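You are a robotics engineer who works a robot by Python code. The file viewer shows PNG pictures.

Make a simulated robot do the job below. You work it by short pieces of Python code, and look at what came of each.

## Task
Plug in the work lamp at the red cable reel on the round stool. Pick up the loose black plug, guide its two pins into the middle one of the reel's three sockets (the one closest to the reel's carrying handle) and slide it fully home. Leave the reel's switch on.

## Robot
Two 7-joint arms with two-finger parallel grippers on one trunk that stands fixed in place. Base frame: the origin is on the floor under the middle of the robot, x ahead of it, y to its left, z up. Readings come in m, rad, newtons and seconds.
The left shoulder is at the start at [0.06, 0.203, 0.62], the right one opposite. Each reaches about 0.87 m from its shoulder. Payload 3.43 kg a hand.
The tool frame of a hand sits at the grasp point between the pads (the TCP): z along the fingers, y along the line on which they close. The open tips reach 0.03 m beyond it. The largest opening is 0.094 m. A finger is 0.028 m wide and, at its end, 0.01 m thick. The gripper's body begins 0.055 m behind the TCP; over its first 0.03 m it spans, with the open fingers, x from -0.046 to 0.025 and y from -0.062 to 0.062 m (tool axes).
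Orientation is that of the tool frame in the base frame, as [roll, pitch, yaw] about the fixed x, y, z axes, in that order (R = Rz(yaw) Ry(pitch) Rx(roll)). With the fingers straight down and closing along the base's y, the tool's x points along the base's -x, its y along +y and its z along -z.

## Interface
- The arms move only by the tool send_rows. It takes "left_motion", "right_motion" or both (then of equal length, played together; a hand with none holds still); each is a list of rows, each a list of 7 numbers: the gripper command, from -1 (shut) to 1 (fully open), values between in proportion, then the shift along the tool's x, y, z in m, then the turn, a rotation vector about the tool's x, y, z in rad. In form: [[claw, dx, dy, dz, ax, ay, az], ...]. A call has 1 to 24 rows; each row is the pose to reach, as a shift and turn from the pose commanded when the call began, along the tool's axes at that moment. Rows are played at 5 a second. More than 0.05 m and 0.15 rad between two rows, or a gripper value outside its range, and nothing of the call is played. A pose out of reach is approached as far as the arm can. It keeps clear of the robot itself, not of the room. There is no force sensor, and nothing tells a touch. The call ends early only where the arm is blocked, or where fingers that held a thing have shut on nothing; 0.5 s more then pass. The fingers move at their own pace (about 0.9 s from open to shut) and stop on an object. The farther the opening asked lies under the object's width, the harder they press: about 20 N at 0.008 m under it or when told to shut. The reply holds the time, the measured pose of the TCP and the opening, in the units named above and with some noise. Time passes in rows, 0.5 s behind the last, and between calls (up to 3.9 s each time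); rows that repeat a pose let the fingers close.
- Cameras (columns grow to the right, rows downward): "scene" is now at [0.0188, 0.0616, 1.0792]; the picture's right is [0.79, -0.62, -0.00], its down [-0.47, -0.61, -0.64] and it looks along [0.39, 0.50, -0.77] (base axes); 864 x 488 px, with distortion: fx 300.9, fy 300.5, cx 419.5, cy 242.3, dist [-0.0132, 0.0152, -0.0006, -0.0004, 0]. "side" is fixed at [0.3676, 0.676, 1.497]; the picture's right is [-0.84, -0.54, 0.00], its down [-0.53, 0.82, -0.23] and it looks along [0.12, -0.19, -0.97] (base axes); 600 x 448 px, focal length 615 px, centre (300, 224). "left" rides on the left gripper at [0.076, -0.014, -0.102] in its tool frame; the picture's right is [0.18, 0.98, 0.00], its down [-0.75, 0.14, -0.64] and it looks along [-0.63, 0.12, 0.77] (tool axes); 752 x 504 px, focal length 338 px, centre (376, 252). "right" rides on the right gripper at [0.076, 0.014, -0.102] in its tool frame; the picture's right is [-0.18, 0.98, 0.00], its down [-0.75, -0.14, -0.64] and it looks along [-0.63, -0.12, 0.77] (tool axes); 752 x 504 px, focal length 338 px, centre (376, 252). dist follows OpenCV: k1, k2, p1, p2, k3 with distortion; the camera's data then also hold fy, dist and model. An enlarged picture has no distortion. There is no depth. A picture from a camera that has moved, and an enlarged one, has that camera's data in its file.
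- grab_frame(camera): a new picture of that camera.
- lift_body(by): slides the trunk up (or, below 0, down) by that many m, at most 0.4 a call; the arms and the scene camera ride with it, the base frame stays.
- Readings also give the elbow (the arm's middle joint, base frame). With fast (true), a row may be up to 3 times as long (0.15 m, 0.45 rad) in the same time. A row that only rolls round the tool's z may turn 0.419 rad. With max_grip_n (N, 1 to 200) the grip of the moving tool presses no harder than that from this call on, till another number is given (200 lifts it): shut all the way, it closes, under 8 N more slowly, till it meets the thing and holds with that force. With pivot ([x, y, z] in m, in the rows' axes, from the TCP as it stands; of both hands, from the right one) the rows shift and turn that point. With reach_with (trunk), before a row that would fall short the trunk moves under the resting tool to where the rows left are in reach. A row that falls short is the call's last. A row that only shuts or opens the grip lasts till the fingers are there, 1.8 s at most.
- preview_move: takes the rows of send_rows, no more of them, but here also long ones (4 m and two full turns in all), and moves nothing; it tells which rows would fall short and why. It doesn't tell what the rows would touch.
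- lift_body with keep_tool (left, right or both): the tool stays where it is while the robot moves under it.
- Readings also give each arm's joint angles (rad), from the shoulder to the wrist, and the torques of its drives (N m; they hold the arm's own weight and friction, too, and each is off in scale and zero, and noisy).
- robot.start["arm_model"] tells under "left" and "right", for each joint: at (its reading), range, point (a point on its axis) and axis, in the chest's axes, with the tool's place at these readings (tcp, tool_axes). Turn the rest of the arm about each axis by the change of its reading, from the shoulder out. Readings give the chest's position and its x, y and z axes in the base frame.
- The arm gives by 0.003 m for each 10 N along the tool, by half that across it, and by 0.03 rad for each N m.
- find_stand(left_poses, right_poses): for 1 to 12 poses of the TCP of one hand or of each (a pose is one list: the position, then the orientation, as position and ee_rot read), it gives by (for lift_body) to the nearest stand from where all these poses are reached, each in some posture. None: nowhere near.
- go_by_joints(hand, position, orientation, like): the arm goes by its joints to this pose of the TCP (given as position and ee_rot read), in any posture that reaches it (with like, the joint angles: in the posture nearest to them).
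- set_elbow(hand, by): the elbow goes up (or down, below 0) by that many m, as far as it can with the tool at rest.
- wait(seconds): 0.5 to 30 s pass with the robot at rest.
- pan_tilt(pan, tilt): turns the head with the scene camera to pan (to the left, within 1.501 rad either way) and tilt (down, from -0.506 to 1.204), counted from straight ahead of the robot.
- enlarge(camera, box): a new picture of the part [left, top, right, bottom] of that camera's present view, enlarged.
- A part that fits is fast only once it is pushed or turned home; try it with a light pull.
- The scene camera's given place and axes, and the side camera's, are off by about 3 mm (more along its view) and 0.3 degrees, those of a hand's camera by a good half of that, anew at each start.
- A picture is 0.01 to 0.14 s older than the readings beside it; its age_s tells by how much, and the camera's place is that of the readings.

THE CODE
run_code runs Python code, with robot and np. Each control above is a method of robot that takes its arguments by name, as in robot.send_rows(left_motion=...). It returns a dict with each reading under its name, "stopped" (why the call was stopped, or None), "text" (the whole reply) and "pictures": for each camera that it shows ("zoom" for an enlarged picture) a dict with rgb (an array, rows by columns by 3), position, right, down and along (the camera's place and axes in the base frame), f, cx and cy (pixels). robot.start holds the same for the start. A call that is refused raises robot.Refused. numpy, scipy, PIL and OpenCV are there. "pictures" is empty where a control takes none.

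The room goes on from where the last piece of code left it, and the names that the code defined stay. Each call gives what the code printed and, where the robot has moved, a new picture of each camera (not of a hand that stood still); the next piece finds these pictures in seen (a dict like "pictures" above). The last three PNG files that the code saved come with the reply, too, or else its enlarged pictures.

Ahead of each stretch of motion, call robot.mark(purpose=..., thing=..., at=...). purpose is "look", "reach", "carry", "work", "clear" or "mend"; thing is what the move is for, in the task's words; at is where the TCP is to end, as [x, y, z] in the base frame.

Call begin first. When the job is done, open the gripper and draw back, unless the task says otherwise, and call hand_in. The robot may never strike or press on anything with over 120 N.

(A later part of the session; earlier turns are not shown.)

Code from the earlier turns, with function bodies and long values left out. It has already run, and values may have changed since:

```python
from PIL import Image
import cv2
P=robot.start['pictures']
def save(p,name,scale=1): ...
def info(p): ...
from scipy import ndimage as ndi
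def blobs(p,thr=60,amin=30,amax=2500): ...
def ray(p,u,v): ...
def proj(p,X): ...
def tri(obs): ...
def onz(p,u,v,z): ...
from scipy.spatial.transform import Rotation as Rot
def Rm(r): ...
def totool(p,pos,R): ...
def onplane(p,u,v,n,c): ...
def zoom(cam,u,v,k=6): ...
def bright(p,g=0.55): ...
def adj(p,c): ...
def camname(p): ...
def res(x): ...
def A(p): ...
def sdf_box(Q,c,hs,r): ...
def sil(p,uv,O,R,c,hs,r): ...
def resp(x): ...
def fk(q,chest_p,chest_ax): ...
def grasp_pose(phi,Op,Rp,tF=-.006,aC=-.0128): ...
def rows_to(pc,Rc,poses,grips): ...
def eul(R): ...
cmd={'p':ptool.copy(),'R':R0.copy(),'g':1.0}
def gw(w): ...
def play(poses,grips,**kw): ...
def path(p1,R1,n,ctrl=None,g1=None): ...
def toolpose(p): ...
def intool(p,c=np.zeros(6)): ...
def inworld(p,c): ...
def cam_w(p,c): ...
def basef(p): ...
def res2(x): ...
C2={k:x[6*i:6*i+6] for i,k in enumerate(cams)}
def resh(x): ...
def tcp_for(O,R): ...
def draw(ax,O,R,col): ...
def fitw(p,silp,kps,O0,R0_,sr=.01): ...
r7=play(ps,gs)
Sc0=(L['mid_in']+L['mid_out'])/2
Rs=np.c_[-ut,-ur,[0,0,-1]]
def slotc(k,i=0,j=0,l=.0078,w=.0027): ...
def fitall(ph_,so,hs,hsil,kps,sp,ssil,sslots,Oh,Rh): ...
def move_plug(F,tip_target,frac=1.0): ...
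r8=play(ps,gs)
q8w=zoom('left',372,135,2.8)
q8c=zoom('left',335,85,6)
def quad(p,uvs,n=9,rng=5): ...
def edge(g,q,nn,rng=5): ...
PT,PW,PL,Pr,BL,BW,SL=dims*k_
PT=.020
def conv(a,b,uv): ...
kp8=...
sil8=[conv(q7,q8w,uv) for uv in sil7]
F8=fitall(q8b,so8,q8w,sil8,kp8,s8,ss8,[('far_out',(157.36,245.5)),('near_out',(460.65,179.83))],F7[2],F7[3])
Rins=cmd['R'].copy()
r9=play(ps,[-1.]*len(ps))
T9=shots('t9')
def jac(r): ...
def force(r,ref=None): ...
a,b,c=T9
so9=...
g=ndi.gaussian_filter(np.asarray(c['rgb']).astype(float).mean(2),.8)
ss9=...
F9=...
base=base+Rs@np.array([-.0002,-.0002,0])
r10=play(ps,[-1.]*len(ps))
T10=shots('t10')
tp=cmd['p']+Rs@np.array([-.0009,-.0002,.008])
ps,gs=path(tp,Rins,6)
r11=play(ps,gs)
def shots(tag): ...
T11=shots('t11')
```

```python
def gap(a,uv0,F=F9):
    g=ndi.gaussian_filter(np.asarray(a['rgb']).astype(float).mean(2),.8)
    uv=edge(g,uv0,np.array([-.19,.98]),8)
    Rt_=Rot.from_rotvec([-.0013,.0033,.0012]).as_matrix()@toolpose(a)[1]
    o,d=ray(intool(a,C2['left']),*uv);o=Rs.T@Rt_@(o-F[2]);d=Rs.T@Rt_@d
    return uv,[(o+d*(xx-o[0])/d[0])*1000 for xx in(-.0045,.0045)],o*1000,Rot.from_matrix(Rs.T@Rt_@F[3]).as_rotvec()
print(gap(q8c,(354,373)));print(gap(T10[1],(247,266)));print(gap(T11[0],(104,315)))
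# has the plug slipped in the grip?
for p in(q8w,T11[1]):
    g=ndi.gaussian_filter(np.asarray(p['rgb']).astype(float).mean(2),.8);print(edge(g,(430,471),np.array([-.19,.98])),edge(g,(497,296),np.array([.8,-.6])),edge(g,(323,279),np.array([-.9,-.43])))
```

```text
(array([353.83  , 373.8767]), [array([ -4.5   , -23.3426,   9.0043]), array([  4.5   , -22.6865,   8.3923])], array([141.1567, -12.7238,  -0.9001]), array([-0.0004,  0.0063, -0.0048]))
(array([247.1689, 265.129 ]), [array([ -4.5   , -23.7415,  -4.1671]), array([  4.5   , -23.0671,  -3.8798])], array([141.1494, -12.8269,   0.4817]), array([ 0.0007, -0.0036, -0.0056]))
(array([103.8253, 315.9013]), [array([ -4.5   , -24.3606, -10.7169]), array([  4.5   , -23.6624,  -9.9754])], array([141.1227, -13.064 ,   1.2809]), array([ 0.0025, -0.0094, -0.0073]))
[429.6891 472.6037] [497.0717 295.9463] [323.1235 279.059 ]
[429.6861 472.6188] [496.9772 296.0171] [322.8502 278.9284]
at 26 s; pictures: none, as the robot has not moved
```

```python
tp=cmd['p']+Rs@np.array([-.0004,0,.0025])
ps,gs=path(tp,Rins,2)
robot.mark(purpose='work',thing='the black plug fully home in the middle socket',at=list(map(float,base-[0,0,.0187])))
r12=play(ps,gs);force(r12)
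T12=shots('t12');print(gap(T12[0],(102,317)))
```

```text
time: 26.6
left_position: [0.5572, 0.5499, 0.5913]
left_ee_rot: [-3.126, 1.218, -2.344]
left_grip_width: 0.0253
left_joint angles: [0.19, 0.372, -0.335, 1.991, -2.635, 0.696, 2.656]
left_joint torques: [-0.21, -1.96, 0.33, 1.57, 0.87, -2.48, 0.09]
left_elbow: [0.2113, 0.344, 0.8968]
right_position: [0.3077, 0.0481, 0.8561]
right_ee_rot: [-3.141, -0.002, -3.139]
right_grip_width: 0.0941
right_joint angles: [-0.984, 0.316, 0.021, 1.325, -0.195, 1.796, 0.99]
right_joint torques: [-2.56, -8.08, 1.37, -6.83, 0.02, 0.1, 0.04]
right_elbow: [0.1387, -0.2013, 0.9588]
left joints allow a turn about the tool's z of: [6.109, -0.524]
trunk travel left (down, up): [-0.175, 0.075]
chest position: [0.0011, -0.0009, 0.6198]
chest axes: [[1.0, 0.0, -0.0003], [0.0, 1.0, 0.0003], [0.0003, -0.0003, 1.0]]
head pan, tilt: [0.906, 0.878]
stopped None
cmd [0.5583 0.5507 0.5822] meas-cmd [-0.0011 -0.0008  0.0091] rot [ 0.0179 -0.0138  0.0043]
force on socket (socket frame) [ 4.4743  0.9345 17.3026] resid [ 0.5782 -0.805   0.0451 -0.3256 -0.0159 -0.1195  0.0327]
cam-cmd [-0.0012 -0.0007  0.0086] [ 0.0192 -0.013   0.0039]
[(np.float64(143.61), np.float64(176.59), np.int64(648), ((14.247979164123535, 45.886871337890625), 77.90524291992188)), (np.float64(459.96), np.float64(179.74), np.int64(691), ((15.402894973754883, 46.208683013916016), 76.75948333740234))]
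(array([101.434 , 319.9195]), [array([ -4.5   , -24.5156, -10.9854]), array([  4.5   , -23.8117, -10.1753])], array([141.1067, -13.1274,   2.1203]), array([ 0.0002, -0.0152, -0.0077]))
at 27 s; pictures: scene, side, t12a.png, t12b.png, t12c.png
```

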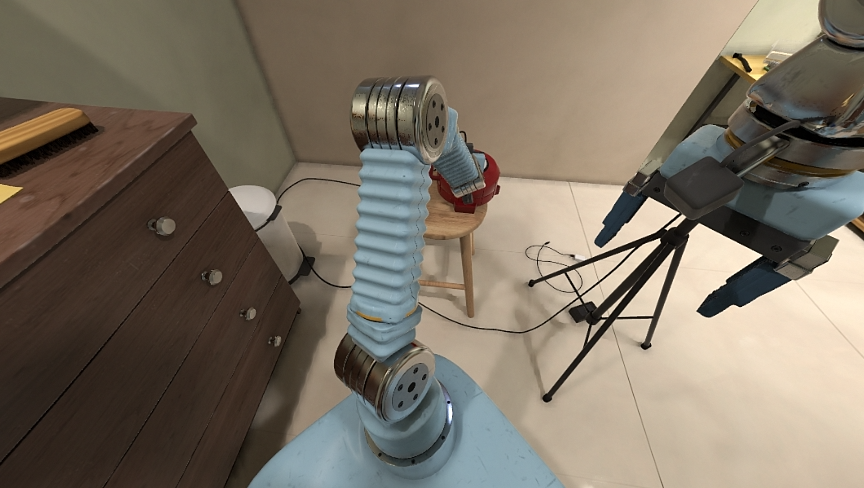

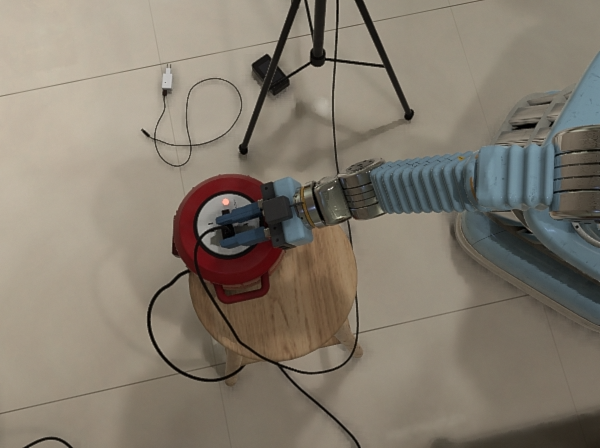

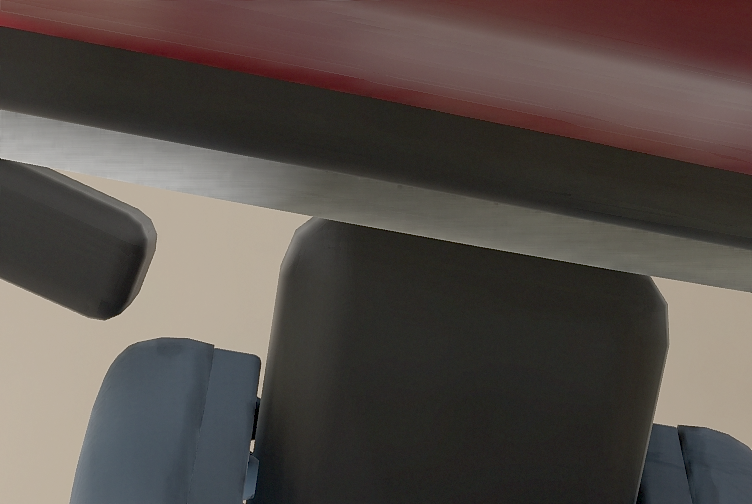

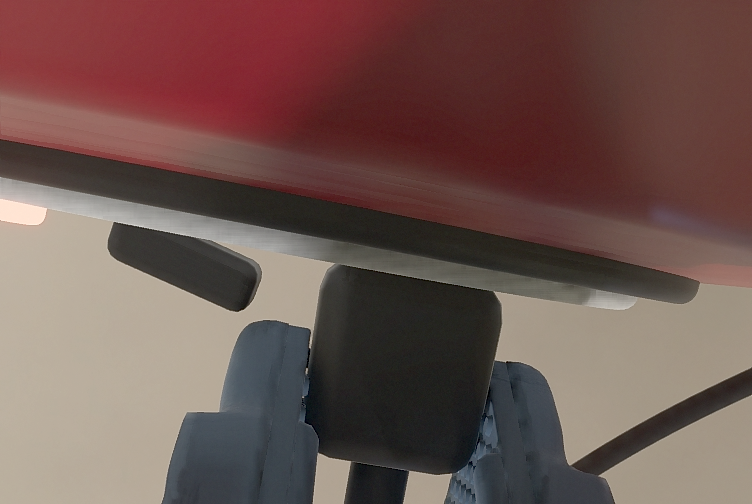

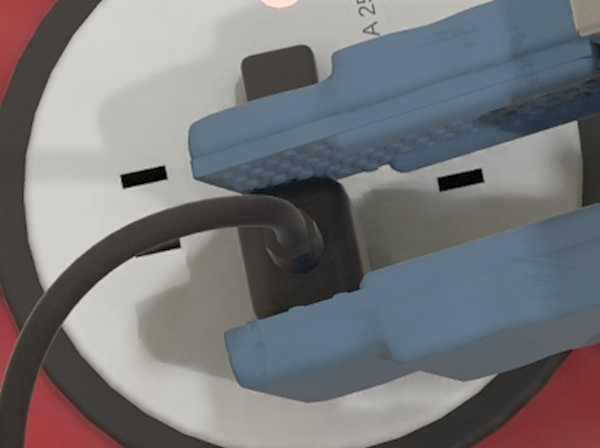

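```python
tp=np.array([base[0],base[1],.5938])
ps,gs=path(tp,Rins,4)
robot.mark(purpose='work',thing='light pull on the black plug in the middle socket',at=list(map(float,tp)))
r13=play(ps,gs);force(r13)
T13=shots('t13');print(gap(T13[0],(106,314)))
```

```text
time: 27.8
left_position: [0.5568, 0.5504, 0.5918]
left_ee_rot: [-3.127, 1.194, -2.349]
left_grip_width: 0.0252
left_joint angles: [0.185, 0.356, -0.339, 1.991, -2.611, 0.665, 2.628]
left_joint torques: [-4.88, -14.69, 1.51, -8.28, -0.46, 1.76, -0.01]
left_elbow: [0.2092, 0.3478, 0.9005]
right_position: [0.3094, 0.0491, 0.8566]
right_ee_rot: [-3.14, -0.002, -3.139]
right_grip_width: 0.0941
right_joint angles: [-0.988, 0.314, 0.021, 1.325, -0.195, 1.799, 0.991]
right_joint torques: [-2.48, -9.0, 1.15, -6.45, -0.03, -0.02, 0.02]
right_elbow: [0.1396, -0.1982, 0.9568]
left joints allow a turn about the tool's z of: [6.109, -0.524]
trunk travel left (down, up): [-0.175, 0.075]
chest position: [0.0017, 0.0015, 0.6183]
chest axes: [[1.0, 0.0, -0.0024], [0.0, 1.0, -0.0017], [0.0024, 0.0017, 1.0]]
head pan, tilt: [0.906, 0.878]
stopped None
cmd [0.5573 0.5499 0.5938] meas-cmd [-0.0005  0.0005 -0.002 ] rot [0.0011 0.0032 0.0002]
force on socket (socket frame) [ 5.5655  1.4273 -6.1414] resid [-0.1853 -0.8782 -0.1991 -0.8574  0.0723 -0.1899 -0.0553]
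cam-cmd [-0.0012 -0.0003 -0.0015] [0.0019 0.0032 0.0012]
[(np.float64(148.33), np.float64(179.0), np.int64(651), ((14.247979164123535, 45.886871337890625), 77.90524291992188)), (np.float64(464.95), np.float64(181.37), np.int64(679), ((14.827589988708496, 46.05474853515625), 77.7352294921875))]
(array([105.2471, 317.8831]), [array([ -4.5   , -24.2639, -10.7003]), array([  4.5   , -23.5533, -10.1155])], array([141.1505, -12.7646,  -1.2351]), array([ 0.0008,  0.0085, -0.0051]))
at 28 s; pictures: scene, side, t13a.png, t13b.png, t13c.png
```

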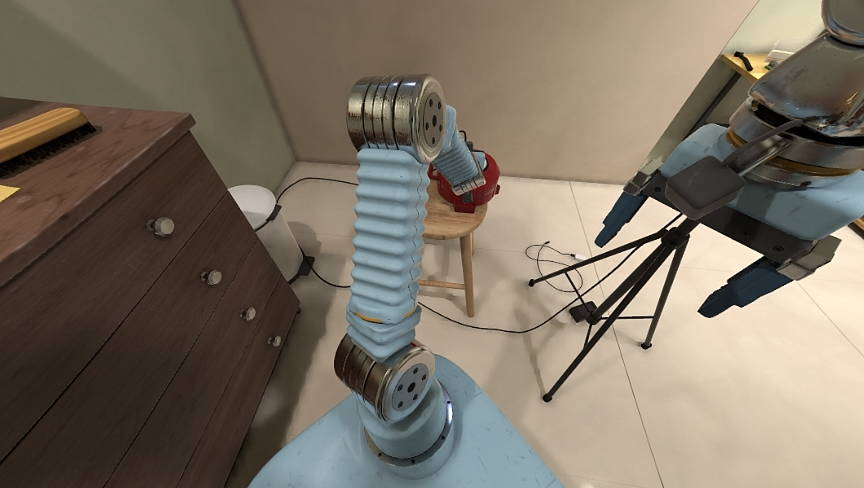

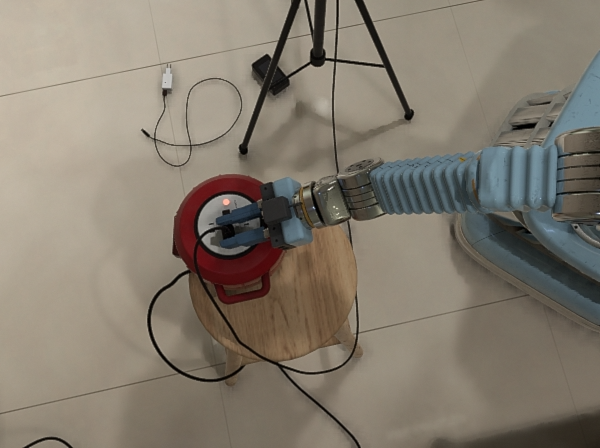

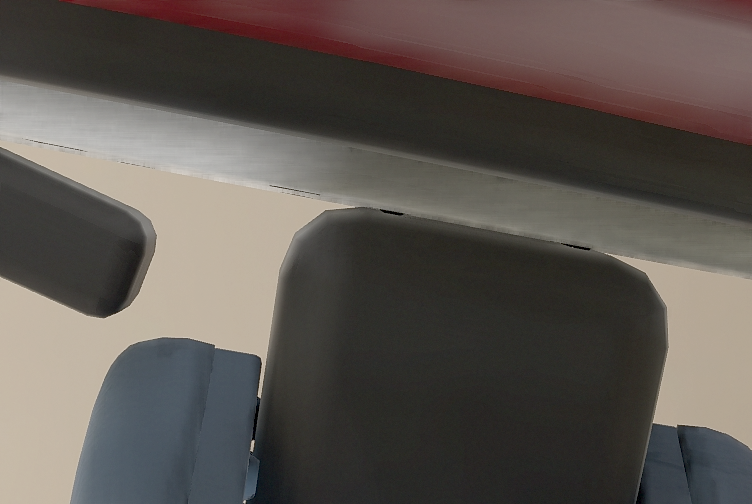

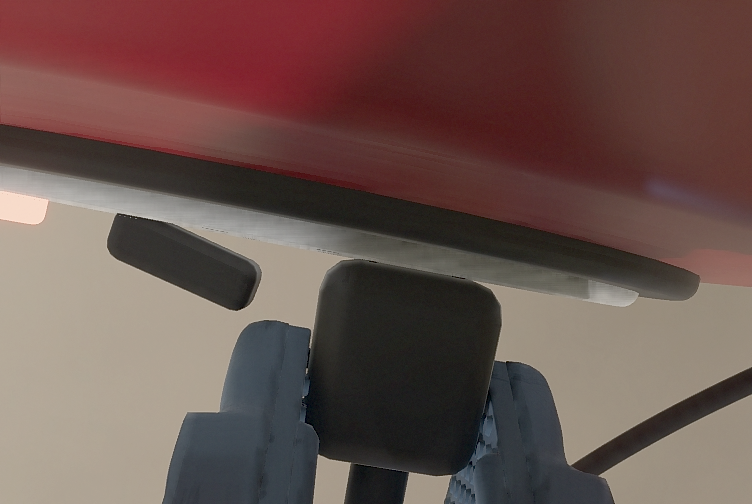

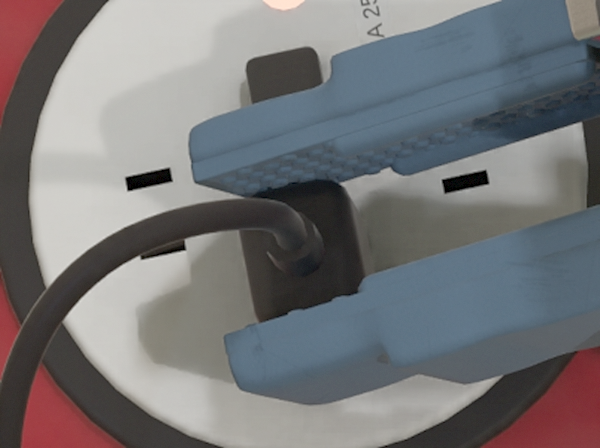

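```python
back=Rs[:,0]
tp=cmd['p']+back*.10+[0,0,.12]
ps,gs=path(tp,Rins,11,ctrl=[cmd['p']+back*.02+[0,0,.02],cmd['p']+back*.08+[0,0,.05]])
gs=[gw(w) for w in(.034,.034,.034,.034,.04,.055,.07,.085,.094,.094,.094)]
ps=[(cmd['p'].copy(),Rins)]+ps;gs=[gw(.034)]+gs
pv=robot.preview_move(left_motion=rows_to(cmd['p'],cmd['R'],ps,gs));print(pv['text'])
assert 'every row is in reach' in pv['text']
robot.mark(purpose='clear',thing='the black plug in the cable reel',at=list(map(float,tp)))
r14=play(ps,gs)
e1=zoom('side',232,238,4.5);e2=zoom('scene',465,170,7)
for n,z in (('e1',e1),('e2',e2)): Image.fromarray(bright(z,.65)).save(n+'.png');print(info(z))
```

```text
every row is in reach
time: 30.8
left_position: [0.4886, 0.4774, 0.7136]
left_ee_rot: [-3.107, 1.197, -2.331]
left_grip_width: 0.094
left_joint angles: [-0.014, -0.08, -0.253, 2.204, -2.122, 0.716, 2.073]
left_joint torques: [-2.47, -5.79, 3.04, -7.53, -0.63, 0.69, 0.05]
left_elbow: [0.0669, 0.3278, 0.9407]
right_position: [0.3092, 0.0489, 0.8563]
right_ee_rot: [-3.14, -0.002, -3.139]
right_grip_width: 0.0941
right_joint angles: [-0.986, 0.316, 0.021, 1.325, -0.195, 1.798, 0.991]
right_joint torques: [-2.24, -8.78, 1.1, -6.51, 0.02, -0.01, 0.05]
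right_elbow: [0.1396, -0.1982, 0.9568]
left joints allow a turn about the tool's z of: [5.061, -0.873]
trunk travel left (down, up): [-0.175, 0.075]
chest position: [0.0002, 0.0011, 0.6198]
chest axes: [[1.0, 0.0, -0.0015], [0.0, 1.0, -0.0011], [0.0015, 0.0011, 1.0]]
head pan, tilt: [0.906, 0.878]
stopped None
cmd [0.487  0.4788 0.7138] meas-cmd [ 0.0016 -0.0014 -0.0002] rot [-0.0019 -0.0041 -0.0004]
{'position': array([0.3676, 0.676 , 1.497 ]), 'right': array([-0.8416, -0.5401,  0.    ]), 'down': array([-0.5255,  0.8189, -0.2307]), 'along': array([ 0.1246, -0.1942, -0.973 ]), 'f': 2755.7, 'cx': 604.5, 'cy': 161.3, 'age_s': 0.036}
{'position': array([0.0189, 0.0616, 1.0791]), 'right': array([ 0.7873, -0.6165, -0.0005]), 'down': array([-0.4753, -0.6065, -0.6373]), 'along': array([ 0.3927,  0.502 , -0.7706]), 'f': 2082.3, 'cx': 116.1, 'cy': 744.8, 'age_s': 0.016}
at 31 s; pictures: scene, left, side, e1.png, e2.png
```

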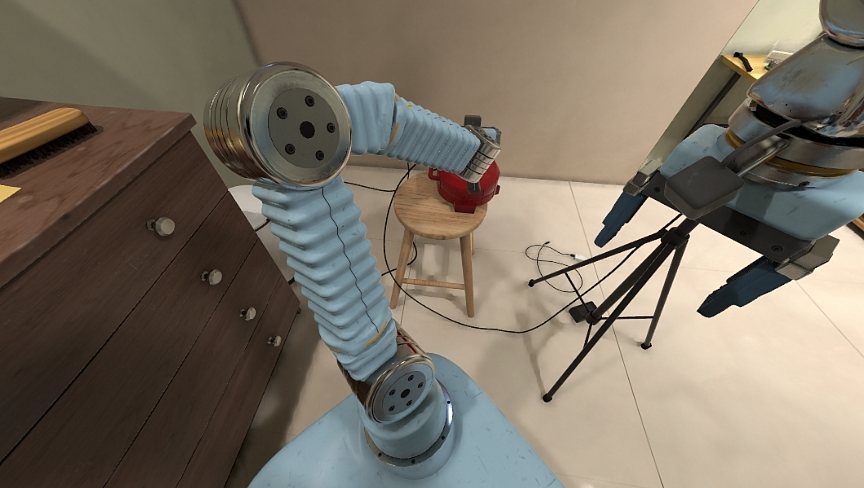

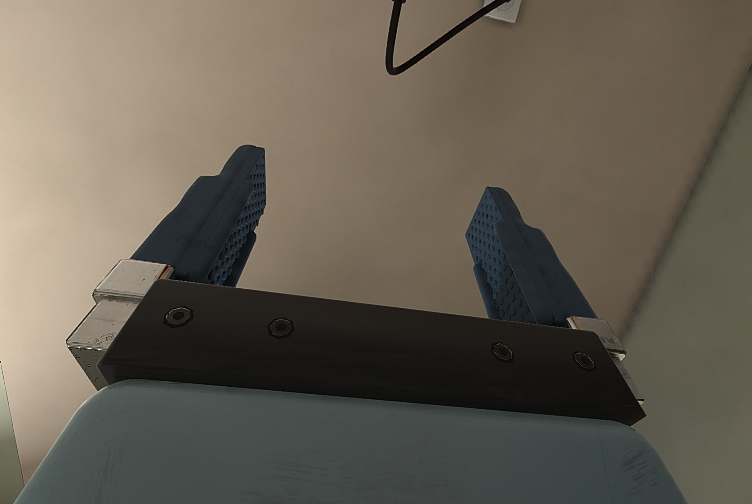

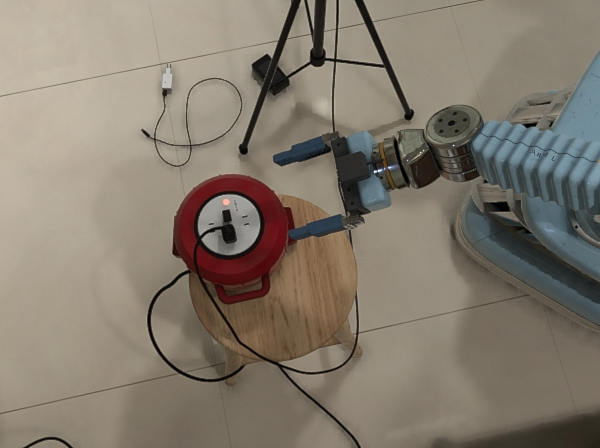

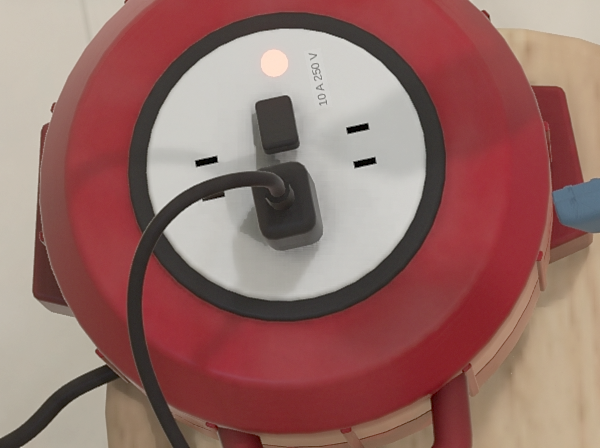

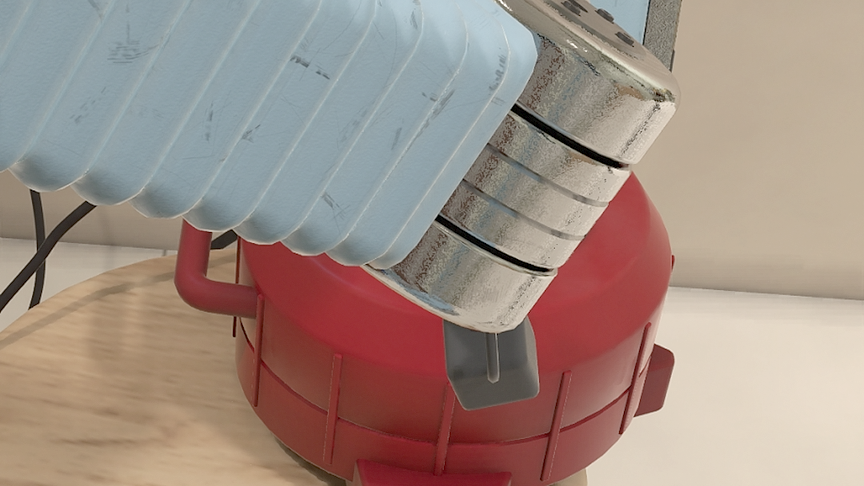

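```python
e3=zoom('side',228,229,9);e4=zoom('left',398,30,8)
bl_=blobs(e3,60,300,1200);print(bl_)
cs=adj(e3,C2['side']+np.array([-.0001,-.0001,0,0,0,0]))
b0=min(bl_,key=lambda b:abs(b[0]-465)+abs(b[1]-181));sh=onz(cs,b0[0]+.5,b0[1]+.5,Sc0[2])-(Sc0+Rs@slotc('near_out'));print('reel shift',sh)
u=np.random.default_rng(0).normal(size=(4000,3));u/=np.linalg.norm(u,axis=1)[:,None]
Q=np.sign(u)*(np.array([PT/2,PW/2,PL/2])-Pr)+u*Pr+[0,0,-PL/2]
im=bright(e3,.55).copy();cv2.polylines(im,[cv2.convexHull(np.int32(proj(cs,Sc0+sh+Q@Rs.T)))],True,(0,255,0),1)
Image.fromarray(np.hstack([im,bright(T13[2],.55)])).save('e3.png')
im=bright(e4,.55).copy();th=np.linspace(0,6.3,40);ring=np.c_[.0042*np.cos(th),.0042*np.sin(th),-SL+0*th]
cv2.polylines(im,[np.int32(proj(inworld(e4,C2['left']),Sc0+sh-[-.0005,.0004,.001]+ring@Rs.T))],True,(0,255,0),1);Image.fromarray(im).save('e4.png')
rn=robot.grab_frame(camera='right')['pictures']['right']
Image.fromarray(np.vstack([np.hstack([P['right']['rgb'],rn['rgb']]),np.hstack([P['scene']['rgb'][:,112:],seen['scene']['rgb'][:,112:]])]).astype(np.uint8)).save('e5.png')
```

```text
[(np.float64(450.54), np.float64(113.14), np.int64(631), ((14.038450241088867, 45.188446044921875), 77.90524291992188)), (np.float64(148.24), np.float64(179.07), np.int64(644), ((14.247980117797852, 45.886871337890625), 77.90524291992188)), (np.float64(465.08), np.float64(181.26), np.int64(643), ((14.247980117797852, 45.46781921386719), 77.90524291992188))]
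reel shift [-0.0009 -0.0002  0.    ]
at 31 s; pictures: e3.png, e4.png, e5.png
```

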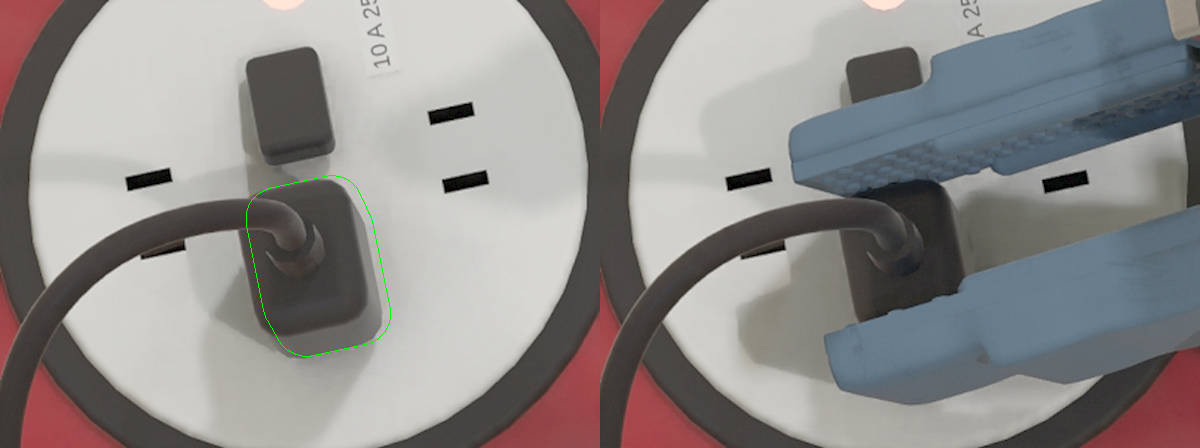

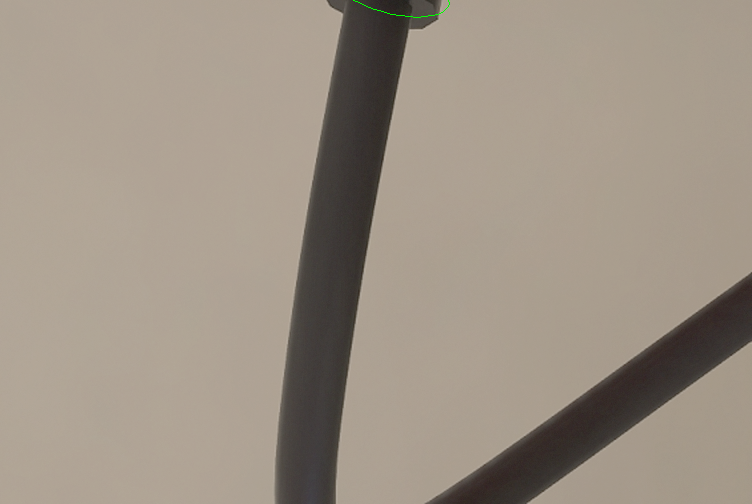

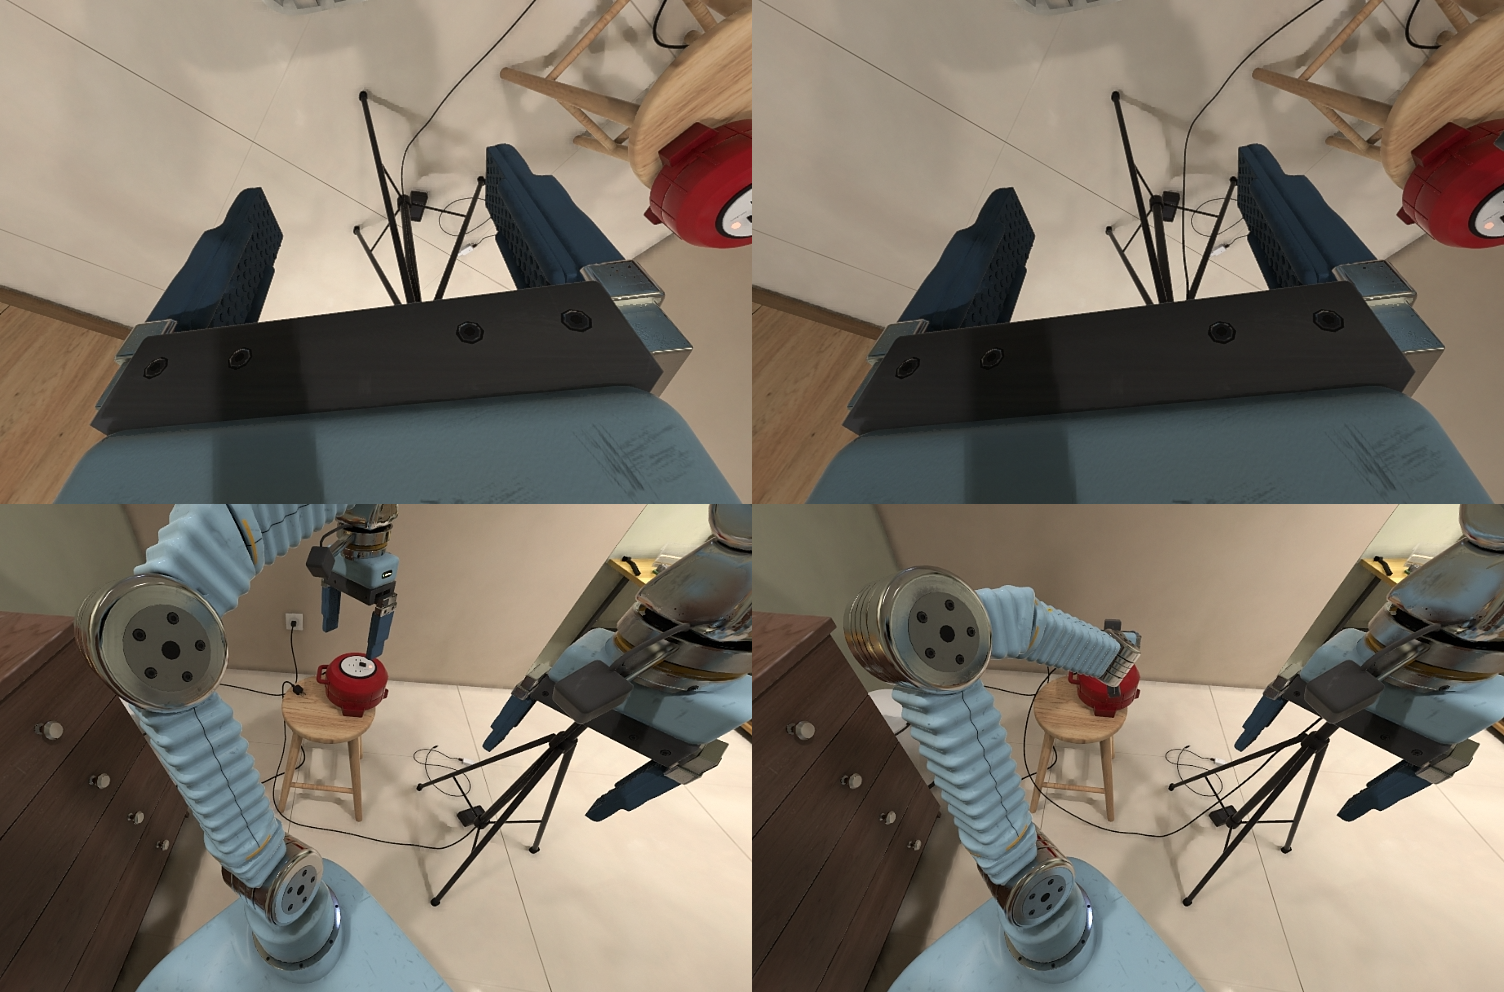

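Request:
hand_in()

```text
Handed in.
```

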